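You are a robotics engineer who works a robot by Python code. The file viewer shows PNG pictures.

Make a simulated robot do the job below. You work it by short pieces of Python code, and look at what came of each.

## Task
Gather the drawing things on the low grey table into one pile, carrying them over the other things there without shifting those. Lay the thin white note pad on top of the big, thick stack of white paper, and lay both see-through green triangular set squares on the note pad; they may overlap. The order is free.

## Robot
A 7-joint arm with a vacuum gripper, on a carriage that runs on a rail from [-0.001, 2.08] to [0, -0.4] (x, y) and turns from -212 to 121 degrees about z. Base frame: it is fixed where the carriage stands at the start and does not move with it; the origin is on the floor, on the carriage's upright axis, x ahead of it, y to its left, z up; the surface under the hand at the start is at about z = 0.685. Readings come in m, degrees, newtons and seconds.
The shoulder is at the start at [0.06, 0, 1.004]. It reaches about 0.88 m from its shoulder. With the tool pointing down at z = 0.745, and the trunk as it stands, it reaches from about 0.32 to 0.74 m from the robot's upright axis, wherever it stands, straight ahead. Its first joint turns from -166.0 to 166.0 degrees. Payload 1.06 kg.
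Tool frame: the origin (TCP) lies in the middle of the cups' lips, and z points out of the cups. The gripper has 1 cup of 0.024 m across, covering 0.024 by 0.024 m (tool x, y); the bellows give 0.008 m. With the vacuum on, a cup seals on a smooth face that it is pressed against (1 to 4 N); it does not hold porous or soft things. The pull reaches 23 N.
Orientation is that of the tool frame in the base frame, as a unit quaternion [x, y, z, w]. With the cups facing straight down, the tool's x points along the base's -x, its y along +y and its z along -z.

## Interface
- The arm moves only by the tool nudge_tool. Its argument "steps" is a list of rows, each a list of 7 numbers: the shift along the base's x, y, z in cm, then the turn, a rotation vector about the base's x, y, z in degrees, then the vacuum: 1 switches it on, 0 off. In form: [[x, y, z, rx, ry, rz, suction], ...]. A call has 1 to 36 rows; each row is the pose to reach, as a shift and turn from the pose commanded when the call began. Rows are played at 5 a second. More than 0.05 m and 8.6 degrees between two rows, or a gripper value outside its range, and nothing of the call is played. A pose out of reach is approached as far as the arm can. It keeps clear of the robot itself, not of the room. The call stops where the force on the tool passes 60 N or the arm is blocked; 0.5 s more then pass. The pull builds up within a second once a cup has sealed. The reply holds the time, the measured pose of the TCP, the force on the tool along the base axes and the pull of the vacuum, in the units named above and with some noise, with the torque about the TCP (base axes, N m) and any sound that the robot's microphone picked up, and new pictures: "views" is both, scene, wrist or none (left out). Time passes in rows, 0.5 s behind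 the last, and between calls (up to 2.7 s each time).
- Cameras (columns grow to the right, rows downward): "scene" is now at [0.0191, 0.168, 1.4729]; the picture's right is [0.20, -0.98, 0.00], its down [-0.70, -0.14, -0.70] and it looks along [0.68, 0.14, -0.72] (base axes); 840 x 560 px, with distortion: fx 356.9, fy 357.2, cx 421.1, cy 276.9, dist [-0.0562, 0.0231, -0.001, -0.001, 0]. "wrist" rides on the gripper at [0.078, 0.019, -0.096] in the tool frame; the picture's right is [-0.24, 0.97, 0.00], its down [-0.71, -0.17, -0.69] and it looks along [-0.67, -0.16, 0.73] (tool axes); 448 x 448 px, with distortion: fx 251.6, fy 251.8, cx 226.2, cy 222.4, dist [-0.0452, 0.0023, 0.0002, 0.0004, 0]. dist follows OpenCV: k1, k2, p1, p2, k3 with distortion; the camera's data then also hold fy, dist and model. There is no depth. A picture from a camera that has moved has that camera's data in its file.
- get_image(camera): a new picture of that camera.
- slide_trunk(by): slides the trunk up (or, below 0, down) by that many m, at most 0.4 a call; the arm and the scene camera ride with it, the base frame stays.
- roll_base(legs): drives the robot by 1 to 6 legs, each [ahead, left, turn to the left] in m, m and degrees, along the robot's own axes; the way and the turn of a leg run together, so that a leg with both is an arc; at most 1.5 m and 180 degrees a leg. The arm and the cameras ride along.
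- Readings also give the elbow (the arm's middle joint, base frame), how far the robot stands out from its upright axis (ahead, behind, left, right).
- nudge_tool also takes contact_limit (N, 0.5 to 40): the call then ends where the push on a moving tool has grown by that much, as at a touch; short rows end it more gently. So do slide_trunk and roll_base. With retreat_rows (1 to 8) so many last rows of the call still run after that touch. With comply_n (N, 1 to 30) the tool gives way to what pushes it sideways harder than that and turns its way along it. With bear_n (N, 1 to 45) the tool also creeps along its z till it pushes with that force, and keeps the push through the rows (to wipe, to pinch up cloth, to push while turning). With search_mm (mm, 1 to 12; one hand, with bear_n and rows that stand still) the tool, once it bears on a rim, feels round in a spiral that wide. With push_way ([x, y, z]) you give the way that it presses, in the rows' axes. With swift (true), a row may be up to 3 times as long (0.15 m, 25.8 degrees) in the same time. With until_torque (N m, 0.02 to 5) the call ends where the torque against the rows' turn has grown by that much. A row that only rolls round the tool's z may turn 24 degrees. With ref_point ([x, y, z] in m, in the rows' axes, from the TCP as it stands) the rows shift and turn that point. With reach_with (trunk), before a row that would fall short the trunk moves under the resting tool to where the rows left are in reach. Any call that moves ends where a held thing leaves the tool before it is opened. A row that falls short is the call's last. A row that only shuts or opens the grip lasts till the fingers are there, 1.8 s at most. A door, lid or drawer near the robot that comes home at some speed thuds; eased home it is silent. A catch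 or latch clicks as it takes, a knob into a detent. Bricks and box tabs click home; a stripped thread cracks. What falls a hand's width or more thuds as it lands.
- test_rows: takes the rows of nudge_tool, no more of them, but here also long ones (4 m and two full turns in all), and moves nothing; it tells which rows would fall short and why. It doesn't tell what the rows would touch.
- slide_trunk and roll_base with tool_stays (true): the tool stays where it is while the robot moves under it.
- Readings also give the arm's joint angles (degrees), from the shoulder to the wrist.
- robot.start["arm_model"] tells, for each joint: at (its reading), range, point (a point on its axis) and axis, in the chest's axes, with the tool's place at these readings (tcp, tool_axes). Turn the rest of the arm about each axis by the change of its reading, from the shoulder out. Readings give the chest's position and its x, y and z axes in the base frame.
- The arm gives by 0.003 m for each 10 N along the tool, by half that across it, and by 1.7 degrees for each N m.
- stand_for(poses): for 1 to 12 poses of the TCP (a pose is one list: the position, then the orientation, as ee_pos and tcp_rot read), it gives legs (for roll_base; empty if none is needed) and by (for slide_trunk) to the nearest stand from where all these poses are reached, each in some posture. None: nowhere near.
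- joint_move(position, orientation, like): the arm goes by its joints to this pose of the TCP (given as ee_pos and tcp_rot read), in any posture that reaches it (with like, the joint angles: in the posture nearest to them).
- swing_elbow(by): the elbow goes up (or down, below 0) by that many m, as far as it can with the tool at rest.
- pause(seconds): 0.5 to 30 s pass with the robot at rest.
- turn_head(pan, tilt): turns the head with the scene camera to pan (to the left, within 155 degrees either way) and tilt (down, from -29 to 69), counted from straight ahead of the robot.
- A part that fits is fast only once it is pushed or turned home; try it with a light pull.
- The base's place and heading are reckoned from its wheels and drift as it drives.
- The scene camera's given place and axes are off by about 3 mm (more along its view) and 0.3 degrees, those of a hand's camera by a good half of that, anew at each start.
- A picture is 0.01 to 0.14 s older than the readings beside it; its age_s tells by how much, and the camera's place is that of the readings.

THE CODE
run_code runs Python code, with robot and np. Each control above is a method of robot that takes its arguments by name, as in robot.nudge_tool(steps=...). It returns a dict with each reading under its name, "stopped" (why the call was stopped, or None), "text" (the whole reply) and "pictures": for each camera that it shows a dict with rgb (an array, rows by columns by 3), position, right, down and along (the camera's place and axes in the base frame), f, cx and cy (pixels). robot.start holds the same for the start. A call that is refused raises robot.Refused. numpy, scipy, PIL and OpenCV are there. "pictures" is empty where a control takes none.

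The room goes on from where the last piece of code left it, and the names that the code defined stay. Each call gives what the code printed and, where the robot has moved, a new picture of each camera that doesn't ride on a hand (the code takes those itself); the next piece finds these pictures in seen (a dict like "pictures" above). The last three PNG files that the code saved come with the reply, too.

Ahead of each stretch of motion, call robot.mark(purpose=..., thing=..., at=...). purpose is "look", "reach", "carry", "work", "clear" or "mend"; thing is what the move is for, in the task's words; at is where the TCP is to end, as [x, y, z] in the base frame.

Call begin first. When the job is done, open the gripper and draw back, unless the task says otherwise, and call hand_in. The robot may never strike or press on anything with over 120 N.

Request:
begin()

```text
The code runs in /workdir/runs/start0.
time_s: 0.0
ee_pos: [0.411, 0.045, 1.0653]
tcp_rot: [0.0, 1.0, 0.0, 0.0]
contact_force: [0.6, -0.3, -0.7]
wrist_torque: [0.0, -0.02, 0.01]
pull: 0.0
joint angles: [0.9, -4.3, 7.9, 112.5, 0.6, 71.8, 6.8]
elbow: [0.0734, 0.0024, 1.3376]
trunk travel left (down, up): [-0.411, 0.179]
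robot x, y, heading: [-0.0009, -0.0005, 0.1]
stands out: [0.453, 0.223, 2.29, 0.61]
chest position: [0.0009, -0.0007, 1.0033]
chest axes: [[1.0, 0.0, 0.0], [0.0, 1.0, 0.0], [0.0, 0.0, 1.0]]
head pan, tilt: [11.5, 45.7]
at 0 s; pictures: scene
```

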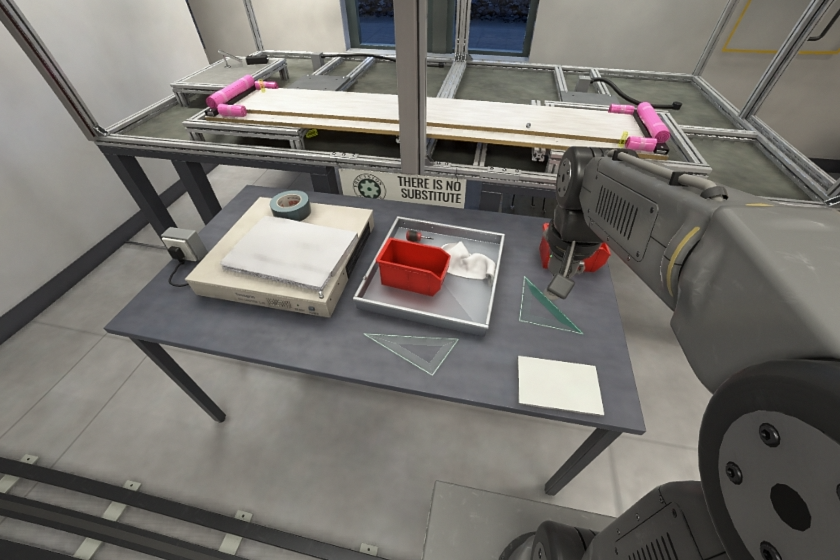

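```python
from PIL import Image
import cv2
print(robot.start.keys())
print(robot.start['text'])
print(robot.start['arm_model'])
s=robot.get_image(camera='scene'); w=robot.get_image(camera='wrist')
S0=s['pictures']['scene']; W0=w['pictures']['wrist']
for P in (S0,W0): print({k:v for k,v in P.items() if k!='rgb'})
Image.fromarray(S0['rgb']).crop((340,200,660,440)).resize((1280,960),Image.LANCZOS).save('a.png')
Image.fromarray(S0['rgb']).crop((140,160,420,350)).resize((1400,950),Image.LANCZOS).save('b.png')
Image.fromarray(W0['rgb']).resize((896,896),Image.LANCZOS).save('c.png')
```

```text
dict_keys(['stopped', 'text', 'time_s', 'ee_pos', 'tcp_rot', 'contact_force', 'wrist_torque', 'pull', 'joint angles', 'elbow', 'trunk travel left (down, up)', 'robot x, y, heading', 'stands out', 'chest position', 'chest axes', 'head pan, tilt', 'pictures', 'arm_model'])
time_s: 0.0
ee_pos: [0.411, 0.045, 1.0653]
tcp_rot: [0.0, 1.0, 0.0, 0.0]
contact_force: [0.6, -0.3, -0.7]
wrist_torque: [0.0, -0.02, 0.01]
pull: 0.0
joint angles: [0.9, -4.3, 7.9, 112.5, 0.6, 71.8, 6.8]
elbow: [0.0734, 0.0024, 1.3376]
trunk travel left (down, up): [-0.411, 0.179]
robot x, y, heading: [-0.0009, -0.0005, 0.1]
stands out: [0.453, 0.223, 2.29, 0.61]
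chest position: [0.0009, -0.0007, 1.0033]
chest axes: [[1.0, 0.0, 0.0], [0.0, 1.0, 0.0], [0.0, 0.0, 1.0]]
head pan, tilt: [11.5, 45.7]
{'at': [0.89, -4.31, 7.88, 112.47, 0.62, 71.81, 6.77], 'range': [[-164.0, 164.0], [-84.0, 118.0], [-147.0, 147.0], [2.0, 147.0], [-164.0, 164.0], [-115.0, 115.0], [-172.0, 172.0]], 'point': [[0.06, 0.0, -0.1637], [0.06, 0.0, 0.0], [0.0525, 0.0001, 0.0991], [0.0717, 0.0049, 0.3332], [0.1881, 0.0191, 0.3336], [0.4111, 0.0456, 0.2598], [0.4111, 0.0456, 0.1898]], 'axis': [[0.0, 0.0, -1.0], [0.0156, 0.9999, 0.0], [-0.0752, 0.0012, 0.9972], [-0.1213, 0.9926, -0.0103], [0.9434, 0.1121, -0.3122], [-0.118, 0.993, -0.0001], [0.0, -0.0001, -1.0]], 'slides': [False, False, False, False, False, False, False], 'tcp': [0.4111, 0.0456, 0.0618], 'tool_axes': [[-1.0, 0.0, 0.0], [0.0, 1.0, -0.0001], [0.0, -0.0001, -1.0]]}
{'position': array([0.0191, 0.168 , 1.4729]), 'right': array([ 0.1997, -0.9799,  0.    ]), 'down': array([-0.7007, -0.1428, -0.699 ]), 'along': array([ 0.6849,  0.1396, -0.7151]), 'f': 356.9, 'cx': 421.1, 'cy': 276.9, 'fy': 357.2, 'dist': array([-0.0562,  0.0231, -0.001 , -0.001 ,  0.    ]), 'model': 'radial', 'age_s': 0.047}
{'position': array([0.3317, 0.0639, 1.1612]), 'right': array([0.2336, 0.9724, 0.    ]), 'down': array([ 0.7074, -0.17  ,  0.686 ]), 'along': array([ 0.667 , -0.1603, -0.7276]), 'f': 251.6, 'cx': 226.2, 'cy': 222.4, 'fy': 251.8, 'dist': array([-0.0452,  0.0023,  0.0002,  0.0004,  0.    ]), 'model': 'radial', 'age_s': 0.025}
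at 0 s; pictures: a.png, b.png, c.png
```

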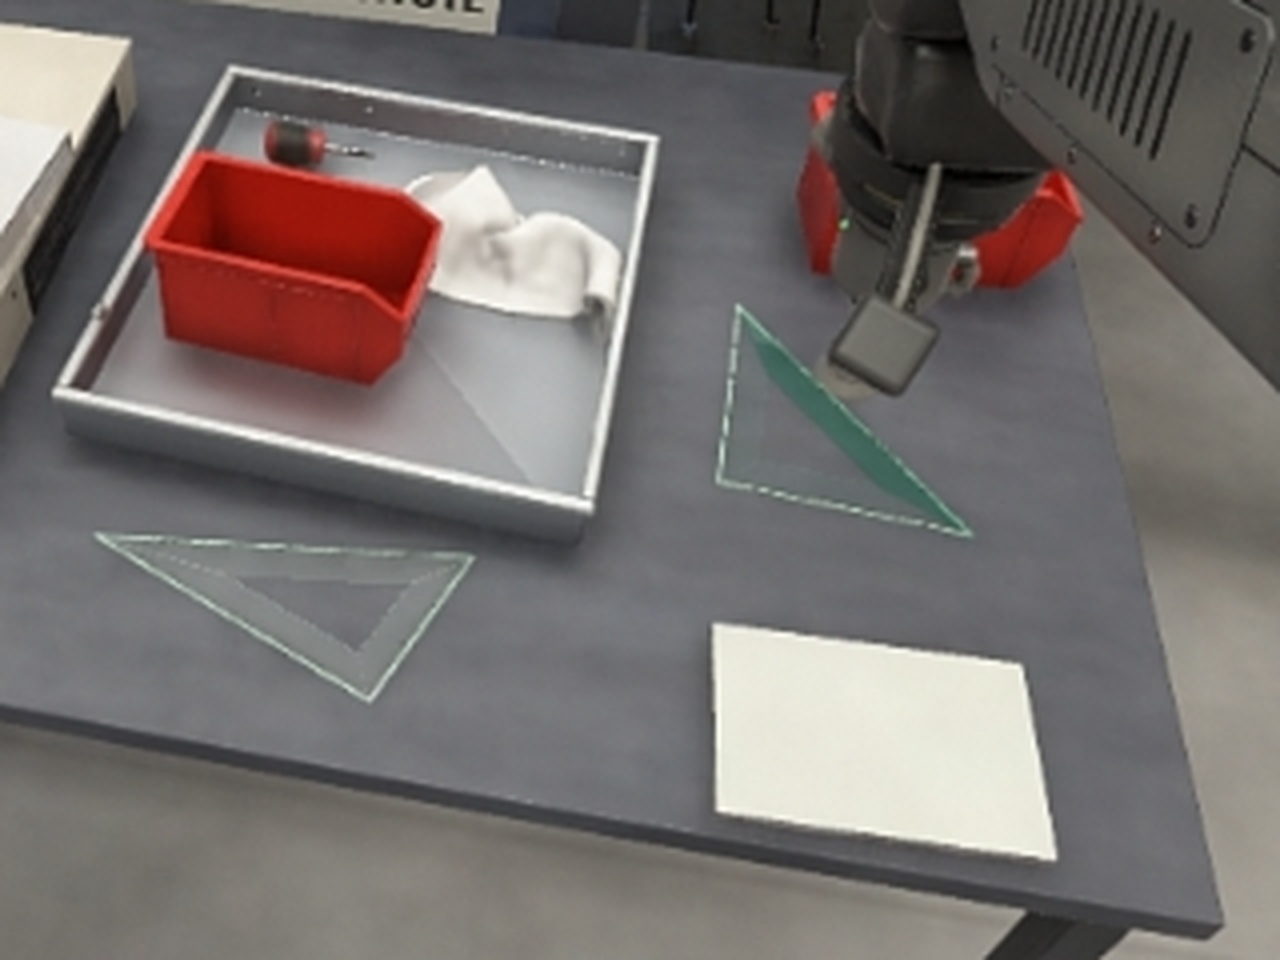

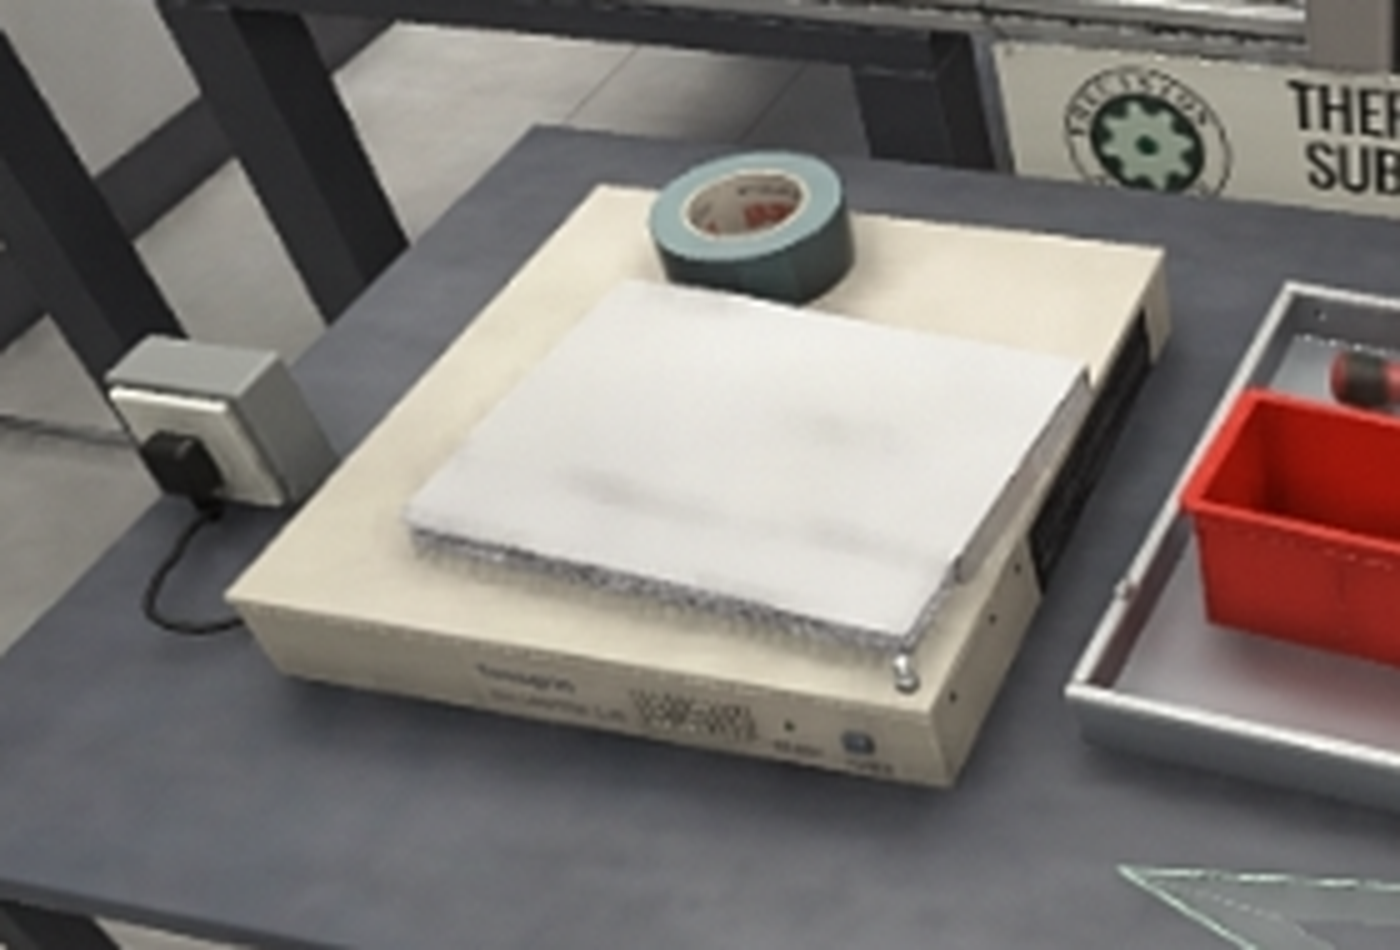

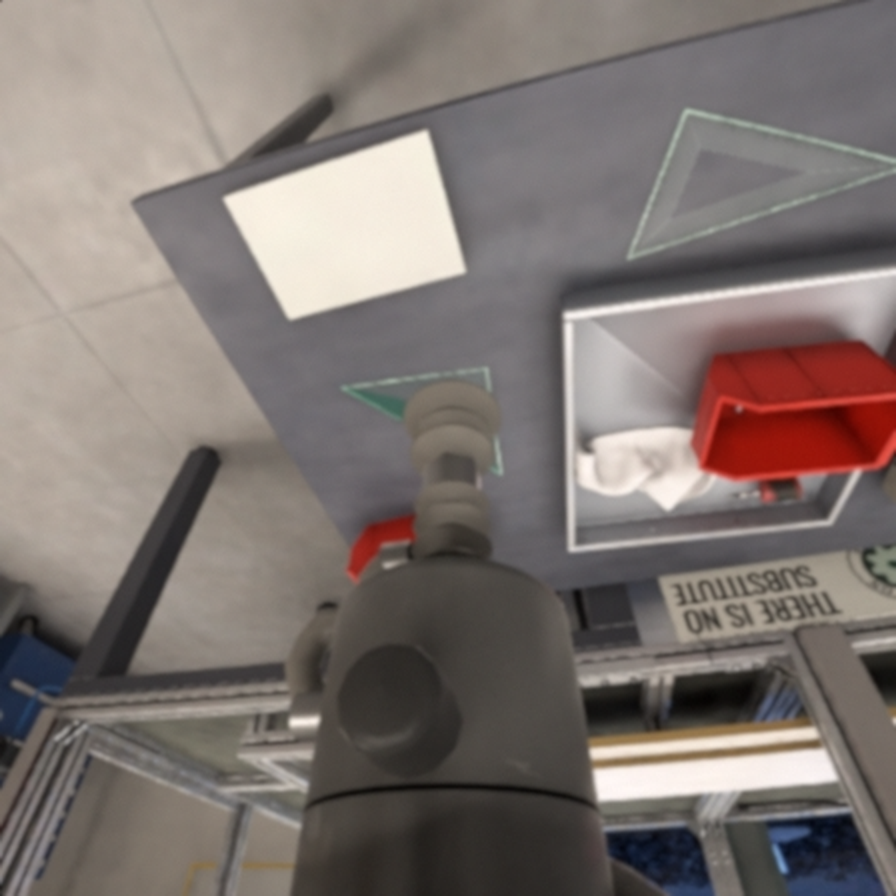

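```python
def grab(cam,n=6):
    Ps=[robot.get_image(camera=cam)['pictures'][cam] for _ in range(n)]
    P=dict(Ps[0]); P['rgb']=np.mean([p['rgb'].astype(float) for p in Ps],0).round().astype(np.uint8)
    P['rgbf']=np.mean([p['rgb'].astype(np.float32) for p in Ps],0)
    for k in ('position','right','down','along'): P[k]=np.mean([p[k] for p in Ps],0)
    return P
def K(P): return np.array([[P['f'],0,P['cx']],[0,P['fy'],P['cy']],[0,0,1]])
def Rm(P): return np.array([P['right'],P['down'],P['along']])
def ray(P,uv):
    x=cv2.undistortPoints(np.array([[uv]],float),K(P),P['dist'])[0,0]
    d=Rm(P).T@np.array([x[0],x[1],1]); return d/np.linalg.norm(d)
def onz(P,uv,z):
    d=ray(P,uv); return P['position']+d*(z-P['position'][2])/d[2]
def proj(P,X):
    X=np.atleast_2d(X); c=(X-P['position'])@Rm(P).T
    x=c[:,0]/c[:,2]; y=c[:,1]/c[:,2]; k1,k2,p1,p2,k3=P['dist']; r=x*x+y*y
    g=1+k1*r+k2*r*r+k3*r**3
    xd=x*g+2*p1*x*y+p2*(r+2*x*x); yd=y*g+p1*(r+2*y*y)+2*p2*x*y
    o=np.stack([P['f']*xd+P['cx'],P['fy']*yd+P['cy']],1); o[c[:,2]<=0]=-1e4; return o
def tri(obs):
    A=np.zeros((3,3));b=np.zeros(3)
    for P,uv in obs:
        d=ray(P,uv);M=np.eye(3)-np.outer(d,d);A+=M;b+=M@P['position']
    X=np.linalg.solve(A,b); return X,[np.round(proj(P,X)[0]-uv,1) for P,uv in obs]
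def ortho(P,z,x0,x1,y0,y1,res=0.0005,grid=0.05,gain=None):
    xs=np.arange(x1,x0,-res); ys=np.arange(y1,y0,-res)
    Y,X=np.meshgrid(ys,xs)
    uv=proj(P,np.stack([X.ravel(),Y.ravel(),np.full(X.size,z)],1)).reshape(X.shape+(2,)).astype(np.float32)
    im=cv2.remap(P.get('rgbf',P['rgb'].astype(np.float32)),uv[...,0],uv[...,1],cv2.INTER_CUBIC)
    if gain: im=(im-gain[0])*255/(gain[1]-gain[0])
    im=np.ascontiguousarray(np.clip(im,0,255).astype(np.uint8))
    if grid:
        for x in np.arange(np.ceil(x0/grid)*grid,x1,grid):
            r=int(round((x1-x)/res)); cv2.putText(im,'%.2f'%x,(2,r+4),0,0.45,(255,255,0),1)
            for y in np.arange(np.ceil(y0/grid)*grid,y1,grid):
                c=int(round((y1-y)/res)); cv2.drawMarker(im,(c,r),(255,200,0),cv2.MARKER_CROSS,7,1)
        for y in np.arange(np.ceil(y0/grid)*grid,y1,grid):
            c=int(round((y1-y)/res)); cv2.putText(im,'%.2f'%y,(c-18,12),0,0.45,(255,255,0),1)
    return im
def sv(im,n): Image.fromarray(im).save(n)
np.set_printoptions(precision=4,suppress=True)
S0=grab('scene'); W0=grab('wrist')
A=lambda u,v:(340+(u+.5)/4-.5,200+(v+.5)/4-.5)
B=lambda u,v:(140+(u+.5)/5-.5,160+(v+.5)/5-.5)
C=lambda u,v:((u+.5)/2-.5,(v+.5)/2-.5)
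for n,a,c in [('pad',(713,624),(466,271)),('pad',(1022,664),(289,320)),('pad',(1056,859),(223,198)),('pad',(717,810),(428,130)),
 ('t1',(475,555),(628,259)),('t1',(370,701),(686,109)),('t2',(738,304),(502,474)),('t2',(718,484),(488,368)),('t2',(972,536),(341,388)),('table',(1223,922),(133,203)),('tray',(590,507),(568,314)),('tray',(657,137),(572,549))]:
    print(n,*tri([(S0,A(*a)),(W0,C(*c))]),onz(S0,A(*a),0.685))
for z in (0.685,):
    print('box bottom',onz(S0,B(283,677),z),onz(S0,B(950,787),z),onz(S0,B(1170,330),z))
for z in (0.75,0.76,0.77,0.78,0.79,0.8):
    print(z,'box top',onz(S0,B(226,598),z),onz(S0,B(930,712),z),onz(S0,B(1163,248),z))
sv(ortho(S0,0.685,0.25,1.1,-0.35,1.1,res=0.001,grid=0.1),'a.png')
sv(ortho(S0,0.687,0.3,0.8,-0.25,0.45,res=0.0005,gain=(60,180)),'b.png')
sv(ortho(W0,0.687,0.3,0.8,-0.25,0.45,res=0.0005,gain=(60,180)),'c.png')
```

```text
pad [0.5305 0.0282 0.7107] [array([-0.1, -0.1]), array([-0.2, -0.1])] [0.5475 0.0232 0.685 ]
pad [ 0.5442 -0.1621  0.6997] [array([-0.7,  0.2]), array([-0.7,  0.5])] [ 0.5551 -0.1701  0.685 ]
pad [ 0.4195 -0.1657  0.6994] [array([-0.7,  0.1]), array([-0.7,  0.5])] [ 0.4275 -0.1735  0.685 ]
pad [0.4112 0.0233 0.7053] [array([-0.5, -0.2]), array([-0.7, -0. ])] [0.4212 0.0184 0.685 ]
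t1 [0.5585 0.179  0.7014] [array([0.1, 0.2]), array([0.2, 0.2])] [0.5705 0.1796 0.685 ]
t1 [0.4448 0.2274 0.6962] [array([0.1, 0.1]), array([0.2, 0.1])] [0.4513 0.2285 0.685 ]
t2 [0.8119 0.0144 0.7116] [array([-0.2,  0.8]), array([0. , 0.9])] [0.8431 0.0085 0.685 ]
t2 [0.6399 0.0276 0.7132] [array([-0.2, -0.3]), array([-0.4, -0.3])] [0.662  0.0217 0.685 ]
t2 [ 0.6378 -0.1418  0.7003] [array([-0.4,  0.2]), array([-0.4,  0.3])] [ 0.6507 -0.149   0.685 ]
table [ 0.4053 -0.2575  0.6855] [array([-1.4,  0.5]), array([-1.3,  1.1])] [ 0.4072 -0.261   0.685 ]
tray [0.5733 0.1127 0.7519] [array([0. , 0.1]), array([0.1, 0.1])] [0.6249 0.1076 0.685 ]
tray [0.9608 0.0875 0.7411] [array([-0.8,  0.9]), array([-0.5,  1.2])] [1.0388 0.0788 0.685 ]
box bottom [0.5647 0.9655 0.685 ] [0.5694 0.5408 0.685 ] [0.9922 0.5407 0.685 ]
0.75 box top [0.5665 0.971  0.75  ] [0.5693 0.5393 0.75  ] [1.0005 0.542  0.75  ]
0.76 box top [0.5589 0.9599 0.76  ] [0.5617 0.5342 0.76  ] [0.9869 0.5368 0.76  ]
0.77 box top [0.5514 0.9488 0.77  ] [0.554 0.529 0.77 ] [0.9733 0.5316 0.77  ]
0.78 box top [0.5438 0.9377 0.78  ] [0.5464 0.5239 0.78  ] [0.9598 0.5264 0.78  ]
0.79 box top [0.5362 0.9266 0.79  ] [0.5388 0.5188 0.79  ] [0.9462 0.5213 0.79  ]
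0.8 box top [0.5286 0.9155 0.8   ] [0.5312 0.5136 0.8   ] [0.9326 0.5161 0.8   ]
at 0 s; pictures: a.png, b.png, c.png
```

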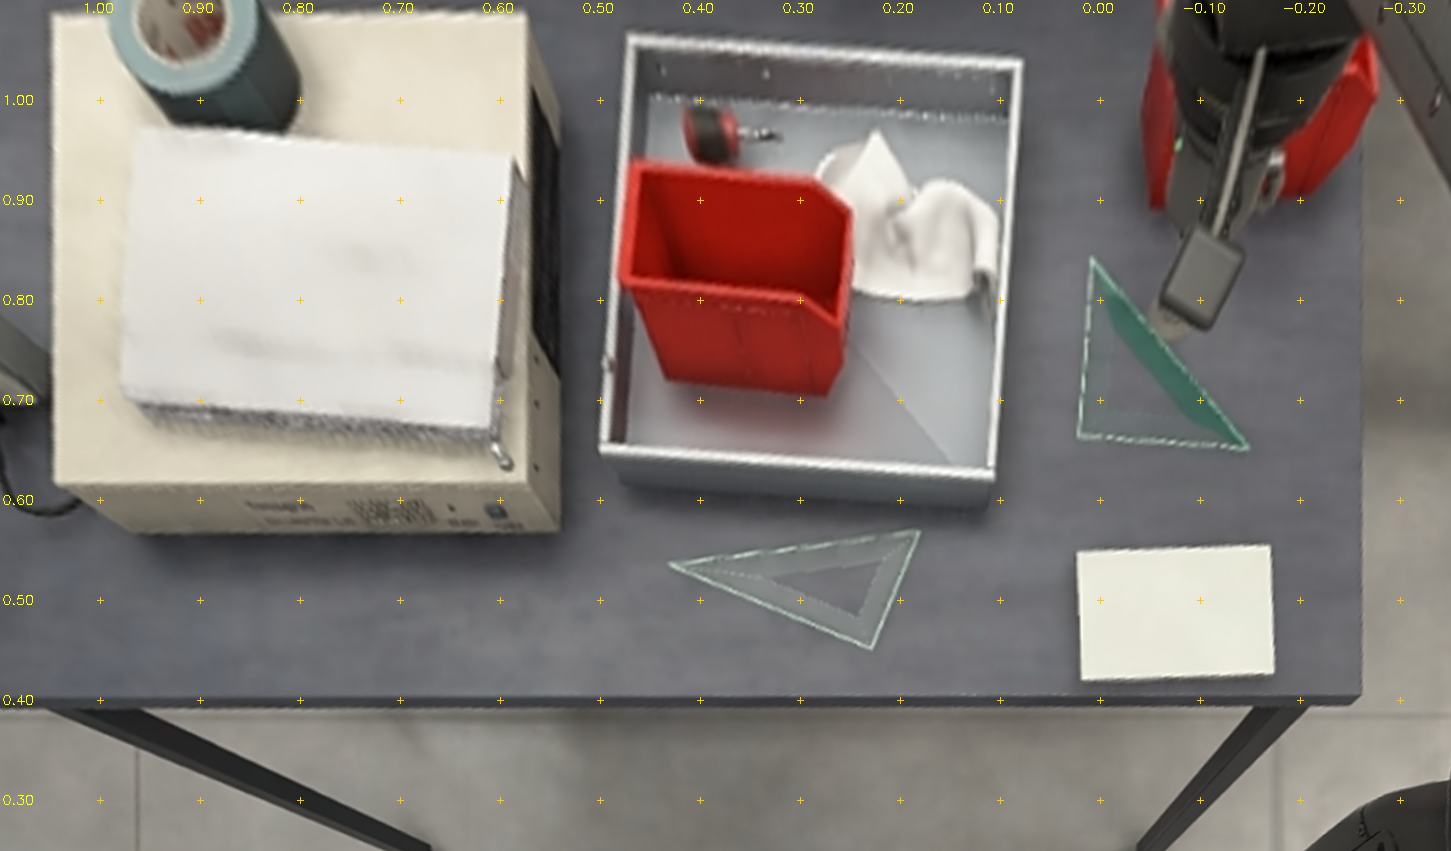

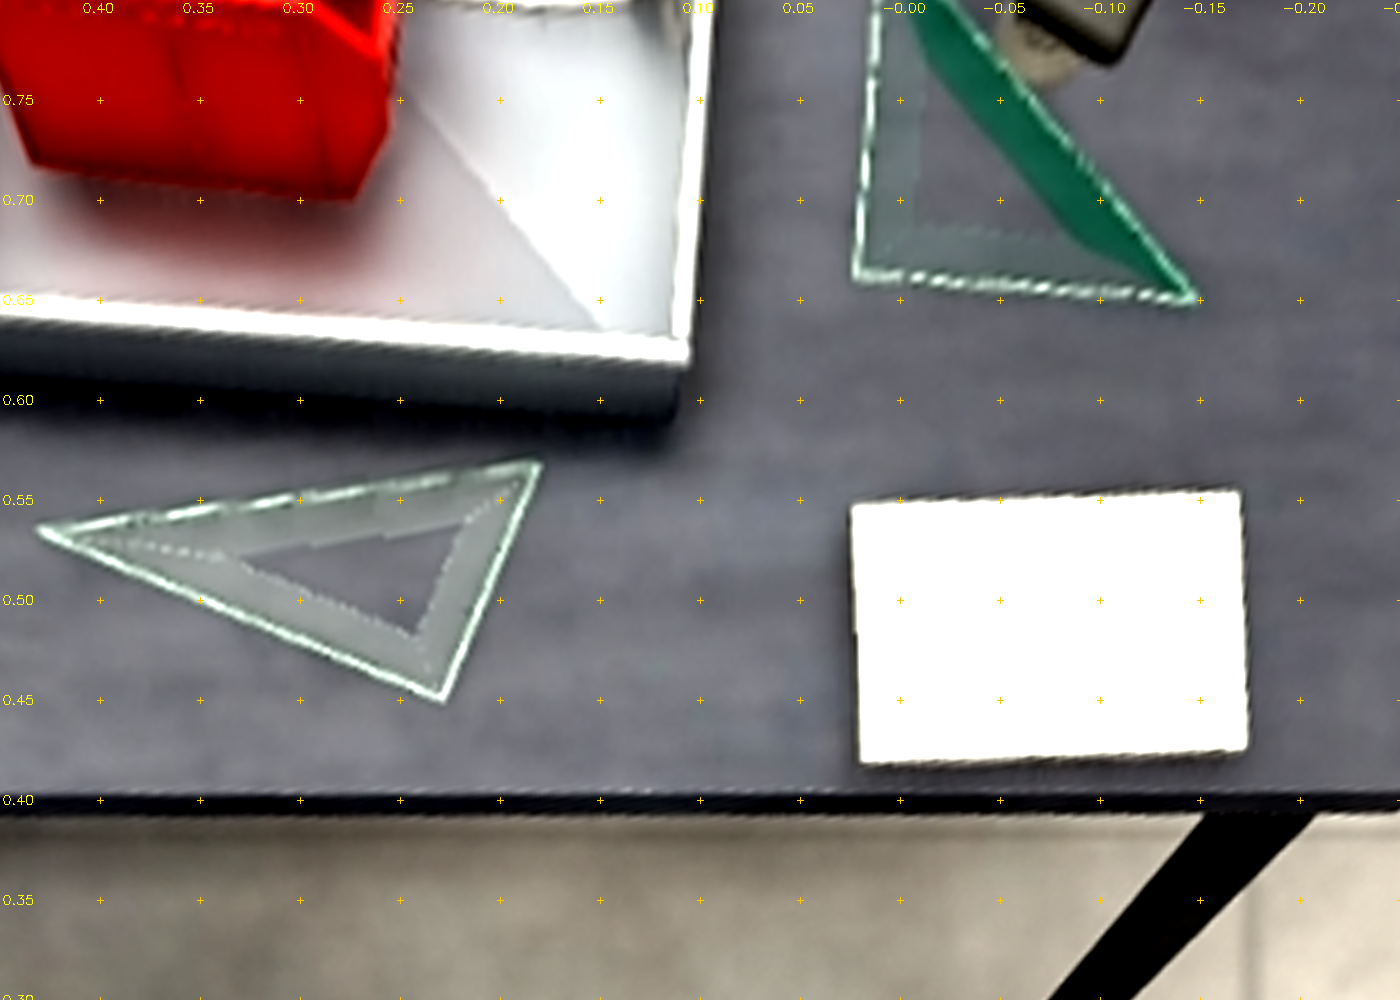

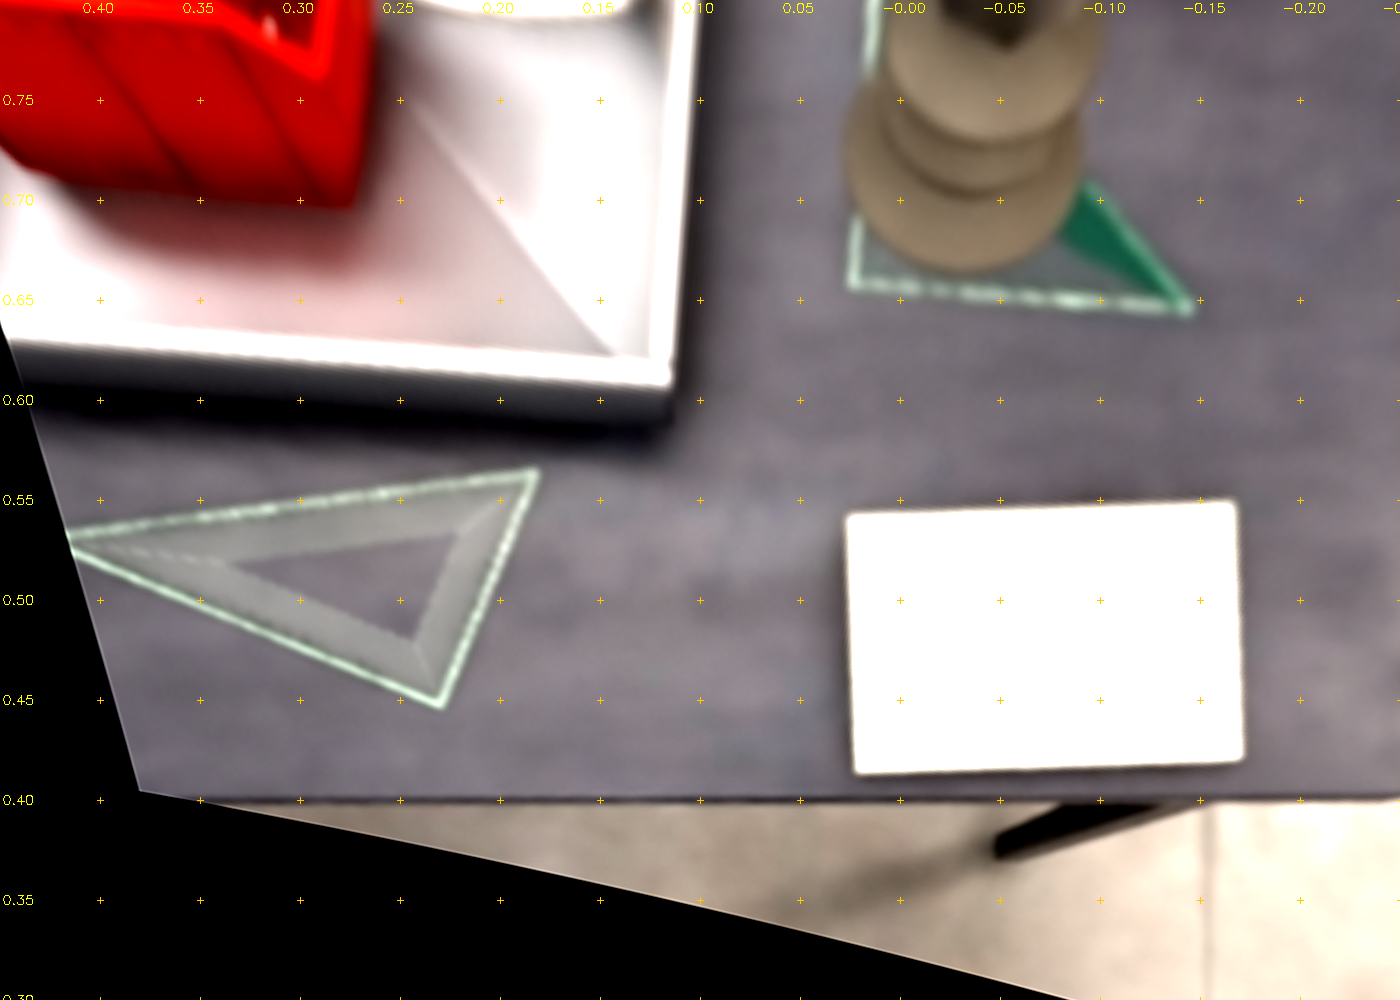

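```python
from scipy.spatial.transform import Rotation as Rot
from scipy.interpolate import CubicSpline
qd=[0,1,0,0]
def qyaw(a): return list((Rot.from_euler('z',a,degrees=True)*Rot.from_quat(qd)).as_quat())
for p in ([0.483,-0.073,0.69],[0.73,0.713,0.78],[0.715,0.713,0.78],[0.70,0.713,0.78],[0.73,-0.06,0.687],[0.71,-0.08,0.687]):
    r=robot.stand_for(poses=[p+qd]); print(p,r['text'])
# stack corners
sc=[B(625,281),B(1086,363),B(905,640),B(405,518)]
for z in (0.765,0.775,0.785):
    Q=np.array([onz(S0,u,z) for u in sc]); print(z,Q[:,:2].round(3).tolist(),Q.mean(0),np.linalg.norm(Q-np.roll(Q,1,0),axis=1))
im=cv2.resize(S0['rgbf'][200:320,205:375],None,fx=8,fy=8,interpolation=cv2.INTER_CUBIC); sv(np.clip(im,0,255).astype(np.uint8),'a.png')
sv(ortho(S0,0.687,0.62,0.88,-0.18,0.06,res=0.00025,grid=0.02,gain=(70,150)),'b.png')
```

```text
[0.483, -0.073, 0.69] legs: []
by: 0.0
[0.73, 0.713, 0.78] legs: None
by: None
[0.715, 0.713, 0.78] legs: None
by: None
[0.7, 0.713, 0.78] legs: [[-0.0004, 0.6755, 0.0]]
by: 0.0
[0.73, -0.06, 0.687] legs: None
by: None
[0.71, -0.08, 0.687] legs: None
by: None
0.765 [[0.873, 0.88], [0.85, 0.545], [0.603, 0.564], [0.634, 0.892]] [0.7403 0.7204 0.765 ] [0.2393 0.3359 0.2478 0.3288]
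0.775 [[0.861, 0.87], [0.838, 0.54], [0.595, 0.559], [0.626, 0.881]] [0.7301 0.7126 0.775 ] [0.2359 0.3312 0.2443 0.3241]
0.785 [[0.849, 0.86], [0.827, 0.535], [0.587, 0.553], [0.617, 0.871]] [0.7199 0.7048 0.785 ] [0.2325 0.3264 0.2408 0.3195]
at 0 s; pictures: scene, a.png, b.png
```

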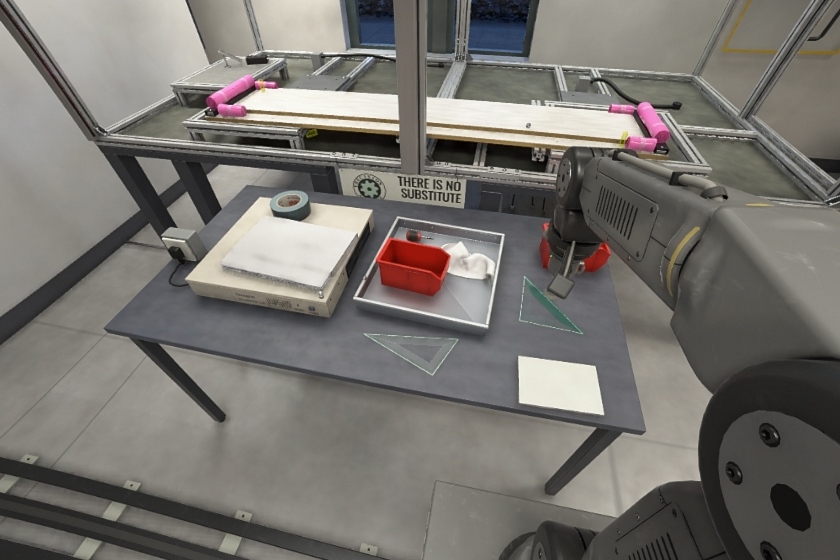

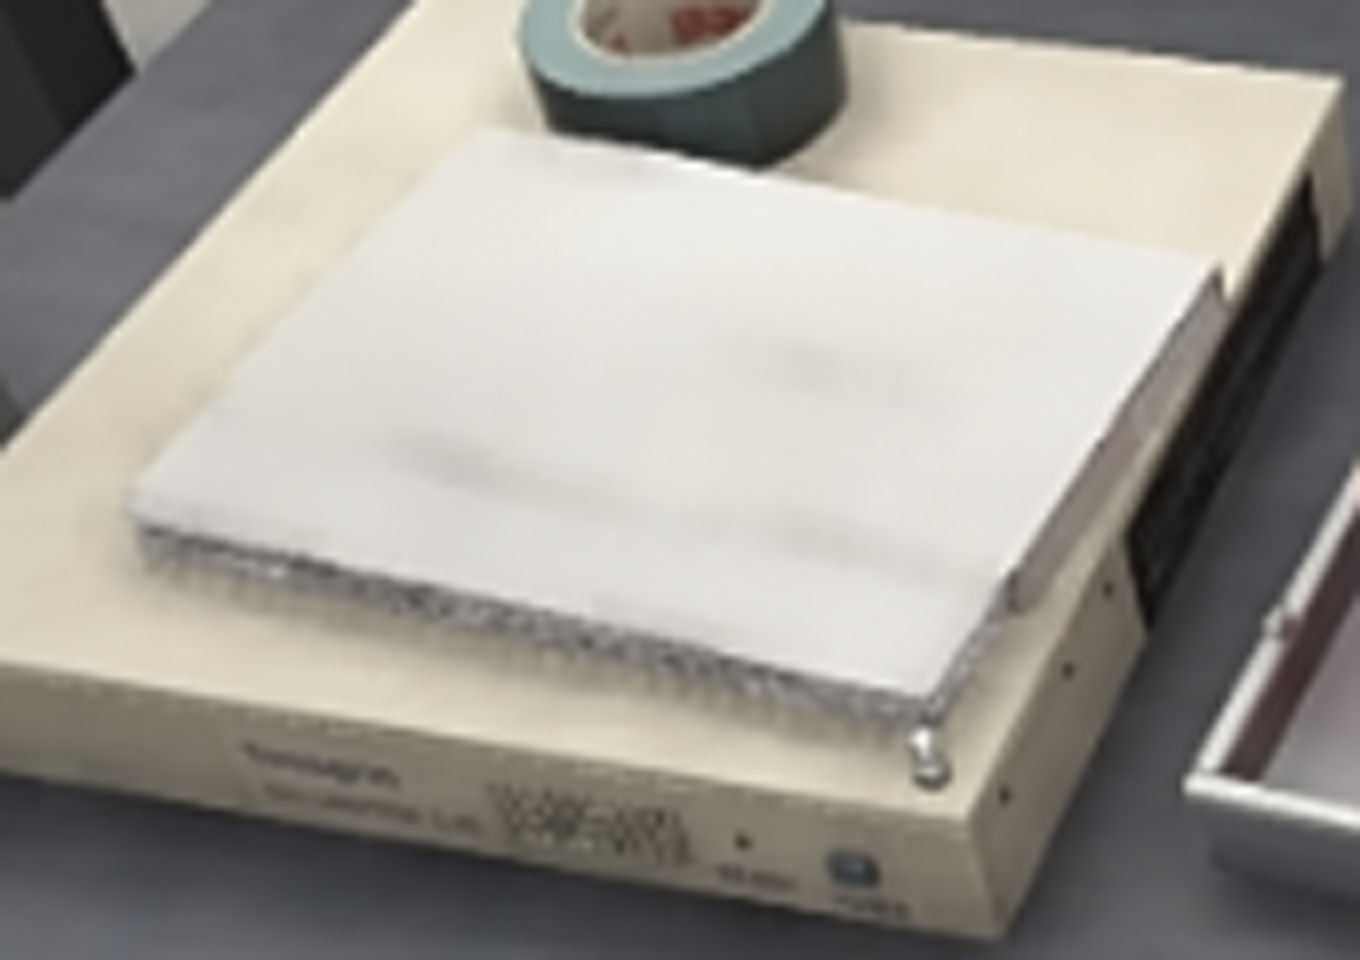

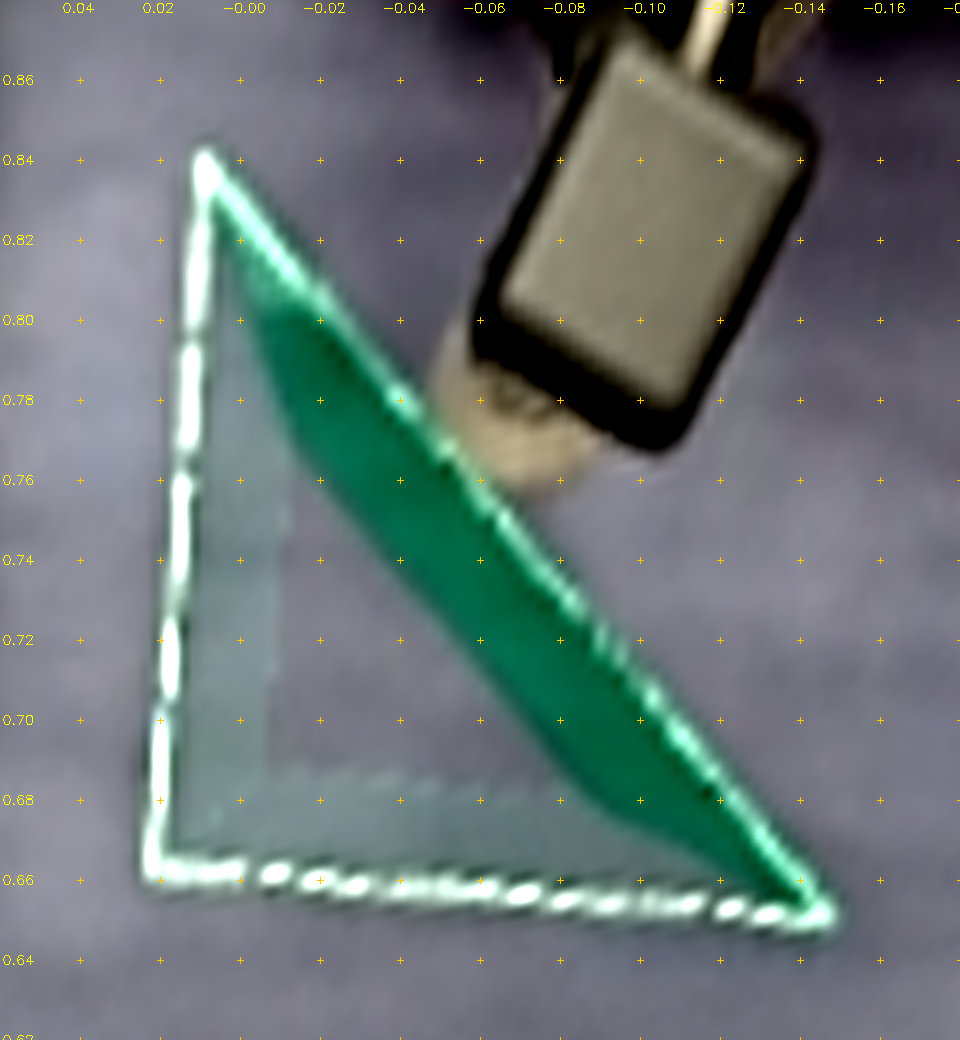

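```python
cur=np.array(robot.start['ee_pos'])
for p in ([0.70,0,0.78],[0.715,0,0.78],[0.73,0,0.78],[0.74,0,0.78],[0.72,0,0.85],[0.70,0,0.88],[0.72,0,0.685],[0.674,-0.102,0.683]):
    d=(np.array(p)-cur)*100
    print(p,robot.test_rows(steps=[[*d,0,0,0,0]])['text'])
```

```text
[0.7, 0, 0.78] every row is in reach
[0.715, 0, 0.78] every row is in reach
[0.73, 0, 0.78] every row is in reach
[0.74, 0, 0.78] every row is in reach
[0.72, 0, 0.85] every row is in reach
[0.7, 0, 0.88] every row is in reach
[0.72, 0, 0.685] every row is in reach
[0.674, -0.102, 0.683] every row is in reach
at 0 s; pictures: scene
```

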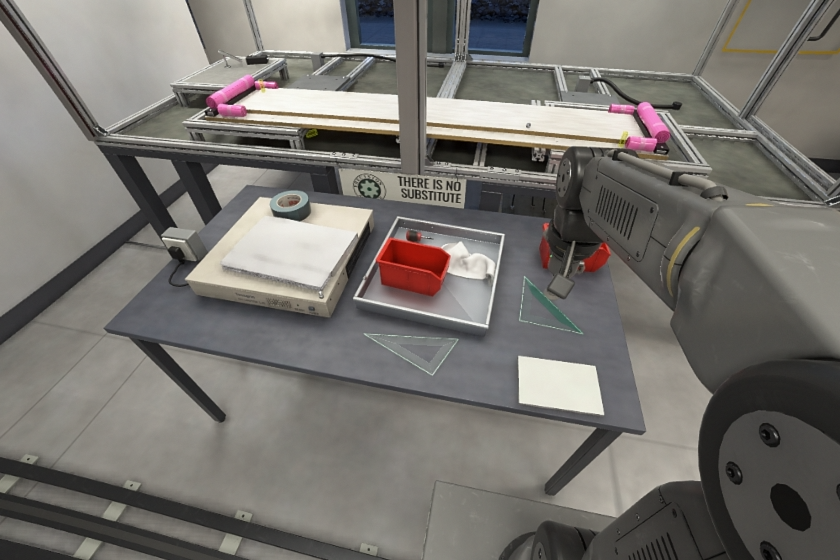

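```python
last=robot.start
def show(r):
    print({k:r[k] for k in ('stopped','time_s','ee_pos','tcp_rot','contact_force','wrist_torque','pull','joint angles','robot x, y, heading','chest position') if k in r})
def state(): return robot.get_image(camera='wrist')
def plan(pts,yaw,vac,vmax=0.04,wmax=7.0,st=None):
    """smooth path through pts (base frame) ending tool-down at yaw"""
    st=st or last
    p0=np.array(st['ee_pos']); R0=Rot.from_quat(st['tcp_rot'])
    rv=(Rot.from_quat(qyaw(yaw))*R0.inv()).as_rotvec(degrees=True)
    P=np.vstack([p0]+[np.array(p,float) for p in pts])
    for _ in range(4):  # round the corners
        if len(P)<3: break
        Q=[P[0]]
        for i in range(len(P)-1):
            if i>0: Q.append(.75*P[i]+.25*P[i+1])
            if i<len(P)-2: Q.append(.25*P[i]+.75*P[i+1])
        Q.append(P[-1]); P=np.array(Q)
    s=np.r_[0,np.cumsum(np.linalg.norm(np.diff(P,axis=0),axis=1))]
    n=2
    while True:
        v=np.minimum(1,np.minimum(np.arange(1,n+1),np.arange(n,0,-1))/3.); u=np.cumsum(v)/v.sum()
        if s[-1]*v.max()/v.sum()<=vmax and np.linalg.norm(rv)*v.max()/v.sum()<=wmax: break
        n+=1
    X=np.stack([np.interp(u*s[-1],s,P[:,k]) for k in range(3)],1)
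    return [[*map(float,(x-p0)*100),*map(float,rv*t),vac] for x,t in zip(X,u)]
def run(rows,**k):
    global last
    last=robot.nudge_tool(steps=rows,**k); print(last['text']); return last
robot.mark(purpose='reach',thing='thin white note pad',at=[0.478,-0.073,0.69])
rows=plan([[0.478,-0.073,0.82],[0.478,-0.073,0.716]],0,0)
print(len(rows)); run(rows)
W1=grab('wrist'); S1=grab('scene')
sv(cv2.resize(W1['rgb'],None,fx=2,fy=2,interpolation=cv2.INTER_CUBIC),'a.png')
```

```text
12
time_s: 2.9
ee_pos: [0.4791, -0.0735, 0.7142]
tcp_rot: [0.0, 1.0, 0.0, 0.0]
contact_force: [0.9, -0.2, 0.4]
wrist_torque: [0.02, -0.02, -0.01]
pull: 0.1
joint angles: [10.5, 43.6, 0.7, 113.4, -1.3, 23.0, -8.9]
elbow: [0.3083, -0.0482, 1.2177]
joints allow a turn about the tool's z of: [230.0, -210.0]
trunk travel left (down, up): [-0.411, 0.179]
robot x, y, heading: [-0.0009, -0.0005, 0.1]
stands out: [0.528, 0.223, 2.29, 0.61]
chest position: [0.0009, -0.0007, 1.0033]
chest axes: [[1.0, 0.0, 0.0], [0.0, 1.0, 0.0], [0.0, 0.0, 1.0]]
head pan, tilt: [11.5, 45.7]
at 3 s; pictures: scene, a.png
```

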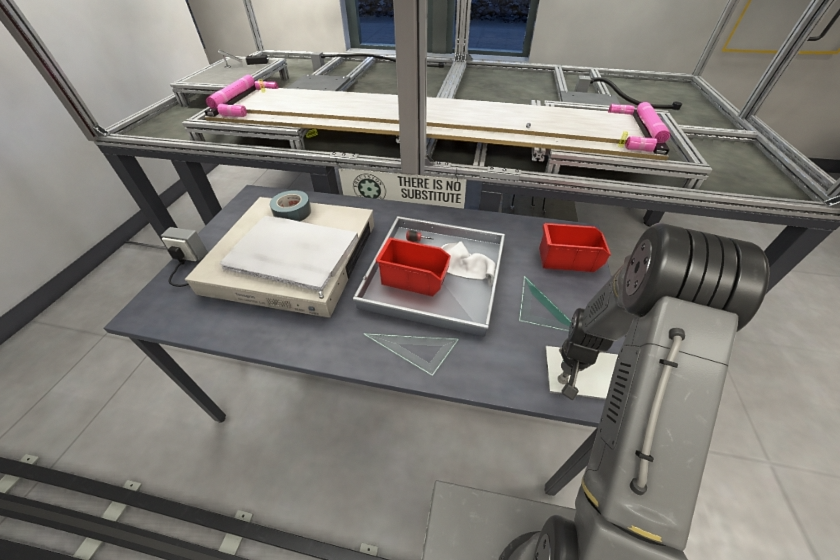

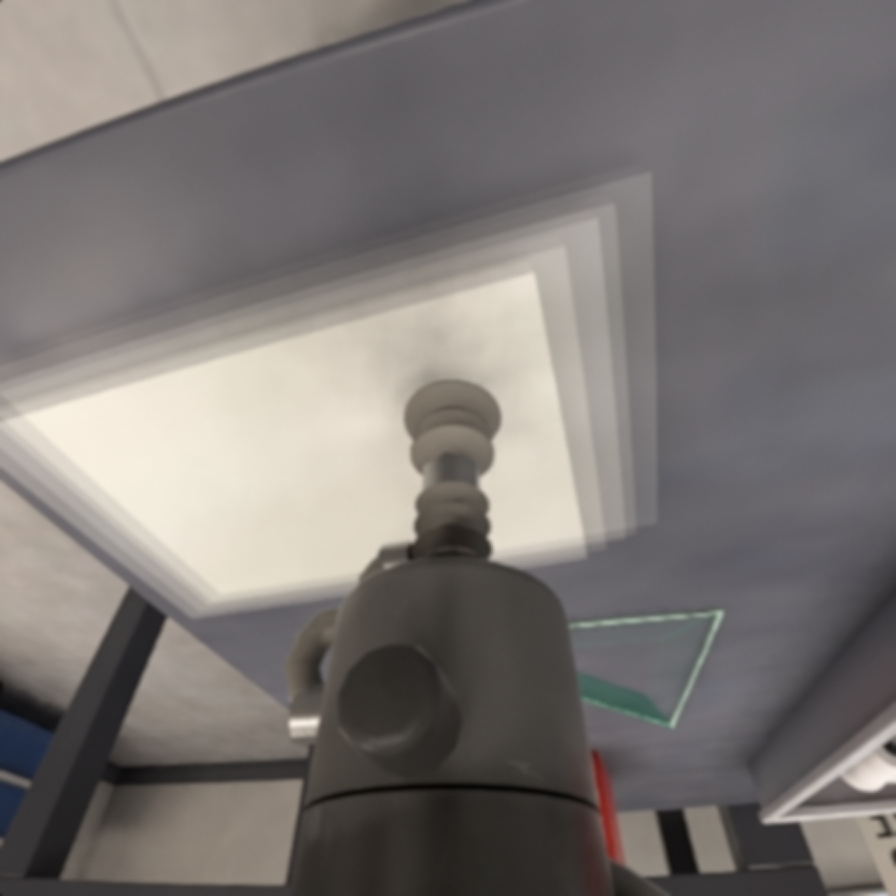

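```python
W1=grab('wrist',3); S1=grab('scene',3)
r=state(); print(r['text'])
sv(cv2.resize(W1['rgb'],None,fx=2,fy=2,interpolation=cv2.INTER_CUBIC),'a.png')
sv(ortho(S1,0.692,0.38,0.7,-0.3,0.1,res=0.0004),'b.png')
sv(ortho(W1,0.692,0.38,0.7,-0.3,0.1,res=0.0004),'c.png')
```

```text
taken
at 3 s; pictures: a.png, b.png, c.png
```

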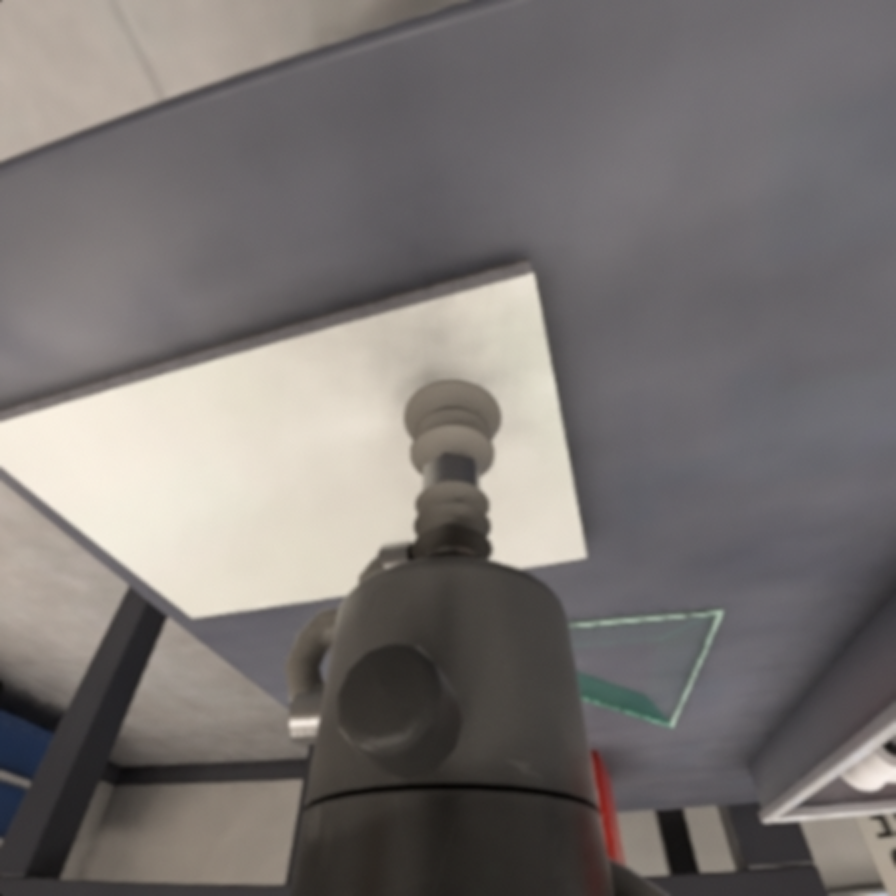

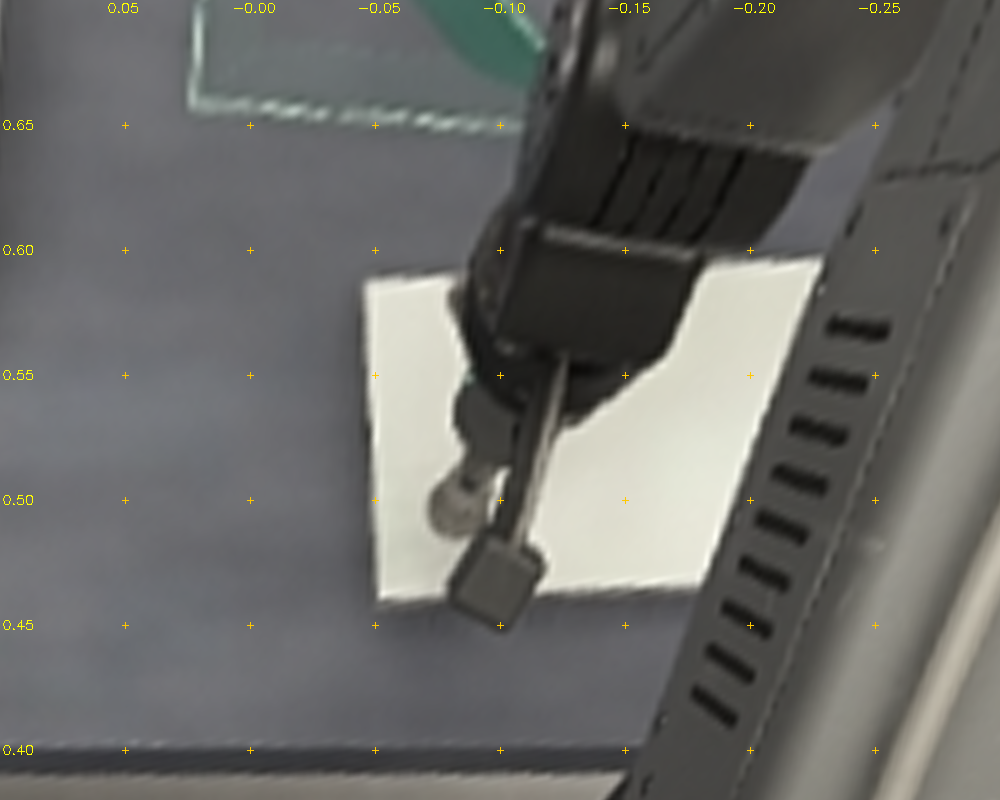

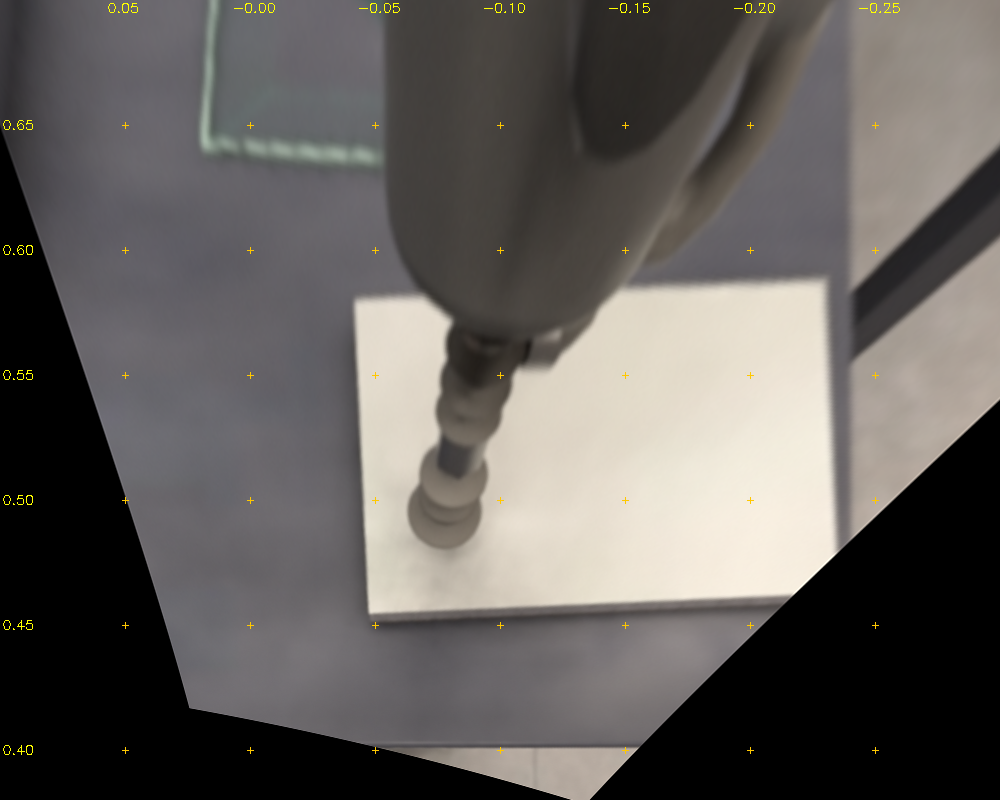

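```python
print(tri([(W0,C(488,368)),(W1,C(722,611))]), tri([(W0,C(502,474)),(W1,C(673,727))]))
robot.mark(purpose='reach',thing='thin white note pad',at=[0.517,-0.139,0.689])
run(plan([[0.510,-0.128,0.714],[0.517,-0.139,0.704]],0,0,vmax=0.03),views='wrist')
W2=last['pictures']['wrist']
o=ortho(W2,0.691,0.38,0.7,-0.3,0.1,res=0.0004); sv(o,'a.png')
# press on only if the pad is still where it was measured
chk=proj(W2,np.array([[0.465,-0.057,0.691],[0.572,-0.052,0.691],[0.475,-0.222,0.691],[0.578,-0.222,0.691]])).round().astype(int)
vals=[W2['rgb'][v,u].mean() for u,v in chk]; print(vals)
if min(vals)>160:
    run([[0,0,-0.25*i,0,0,0,1] for i in range(1,10)],contact_limit=3)
```

```text
(array([0.6623, 0.0257, 0.682 ]), [array([-0.1,  0. ]), array([ 0.1, -0.1])]) (array([0.8375, 0.0119, 0.6843]), [array([-0., -0.]), array([ 0., -0.])])
time_s: 4.4
ee_pos: [0.5164, -0.1408, 0.7042]
tcp_rot: [0.0, 1.0, 0.0, 0.0]
contact_force: [0.1, 0.0, 0.2]
wrist_torque: [-0.01, 0.01, 0.03]
pull: 0.0
joint angles: [18.1, 50.0, 1.4, 101.2, -2.1, 28.9, -15.3]
elbow: [0.3248, -0.0859, 1.1856]
joints allow a turn about the tool's z of: [230.0, -200.0]
trunk travel left (down, up): [-0.411, 0.179]
robot x, y, heading: [-0.0009, -0.0005, 0.1]
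stands out: [0.57, 0.223, 2.29, 0.61]
chest position: [0.0008, -0.0007, 1.0033]
chest axes: [[1.0, 0.0, 0.0001], [0.0, 1.0, 0.0], [-0.0001, 0.0, 1.0]]
head pan, tilt: [11.5, 45.7]
[np.float64(229.0), np.float64(228.66666666666666), np.float64(231.66666666666666), np.float64(221.66666666666666)]
time_s: 5.9
ee_pos: [0.5171, -0.1386, 0.6973]
tcp_rot: [0.0, 1.0, 0.0, 0.0]
contact_force: [-0.3, -0.3, -0.4]
wrist_torque: [0.03, 0.02, -0.01]
pull: 22.7
joint angles: [18.0, 50.9, 1.3, 100.8, -2.1, 28.3, -15.2]
elbow: [0.3279, -0.0853, 1.1816]
joints allow a turn about the tool's z of: [230.0, -200.0]
trunk travel left (down, up): [-0.411, 0.179]
robot x, y, heading: [-0.0009, -0.0005, 0.1]
stands out: [0.571, 0.223, 2.29, 0.61]
chest position: [0.0009, -0.0007, 1.0033]
chest axes: [[1.0, 0.0, 0.0], [0.0, 1.0, 0.0], [0.0, 0.0, 1.0]]
head pan, tilt: [11.5, 45.7]
stopped in row 5: the force on the tool changed by as much as was asked; the commanded pose now lies on the row's line, as far along as the tool got
at 6 s; pictures: scene, a.png
```

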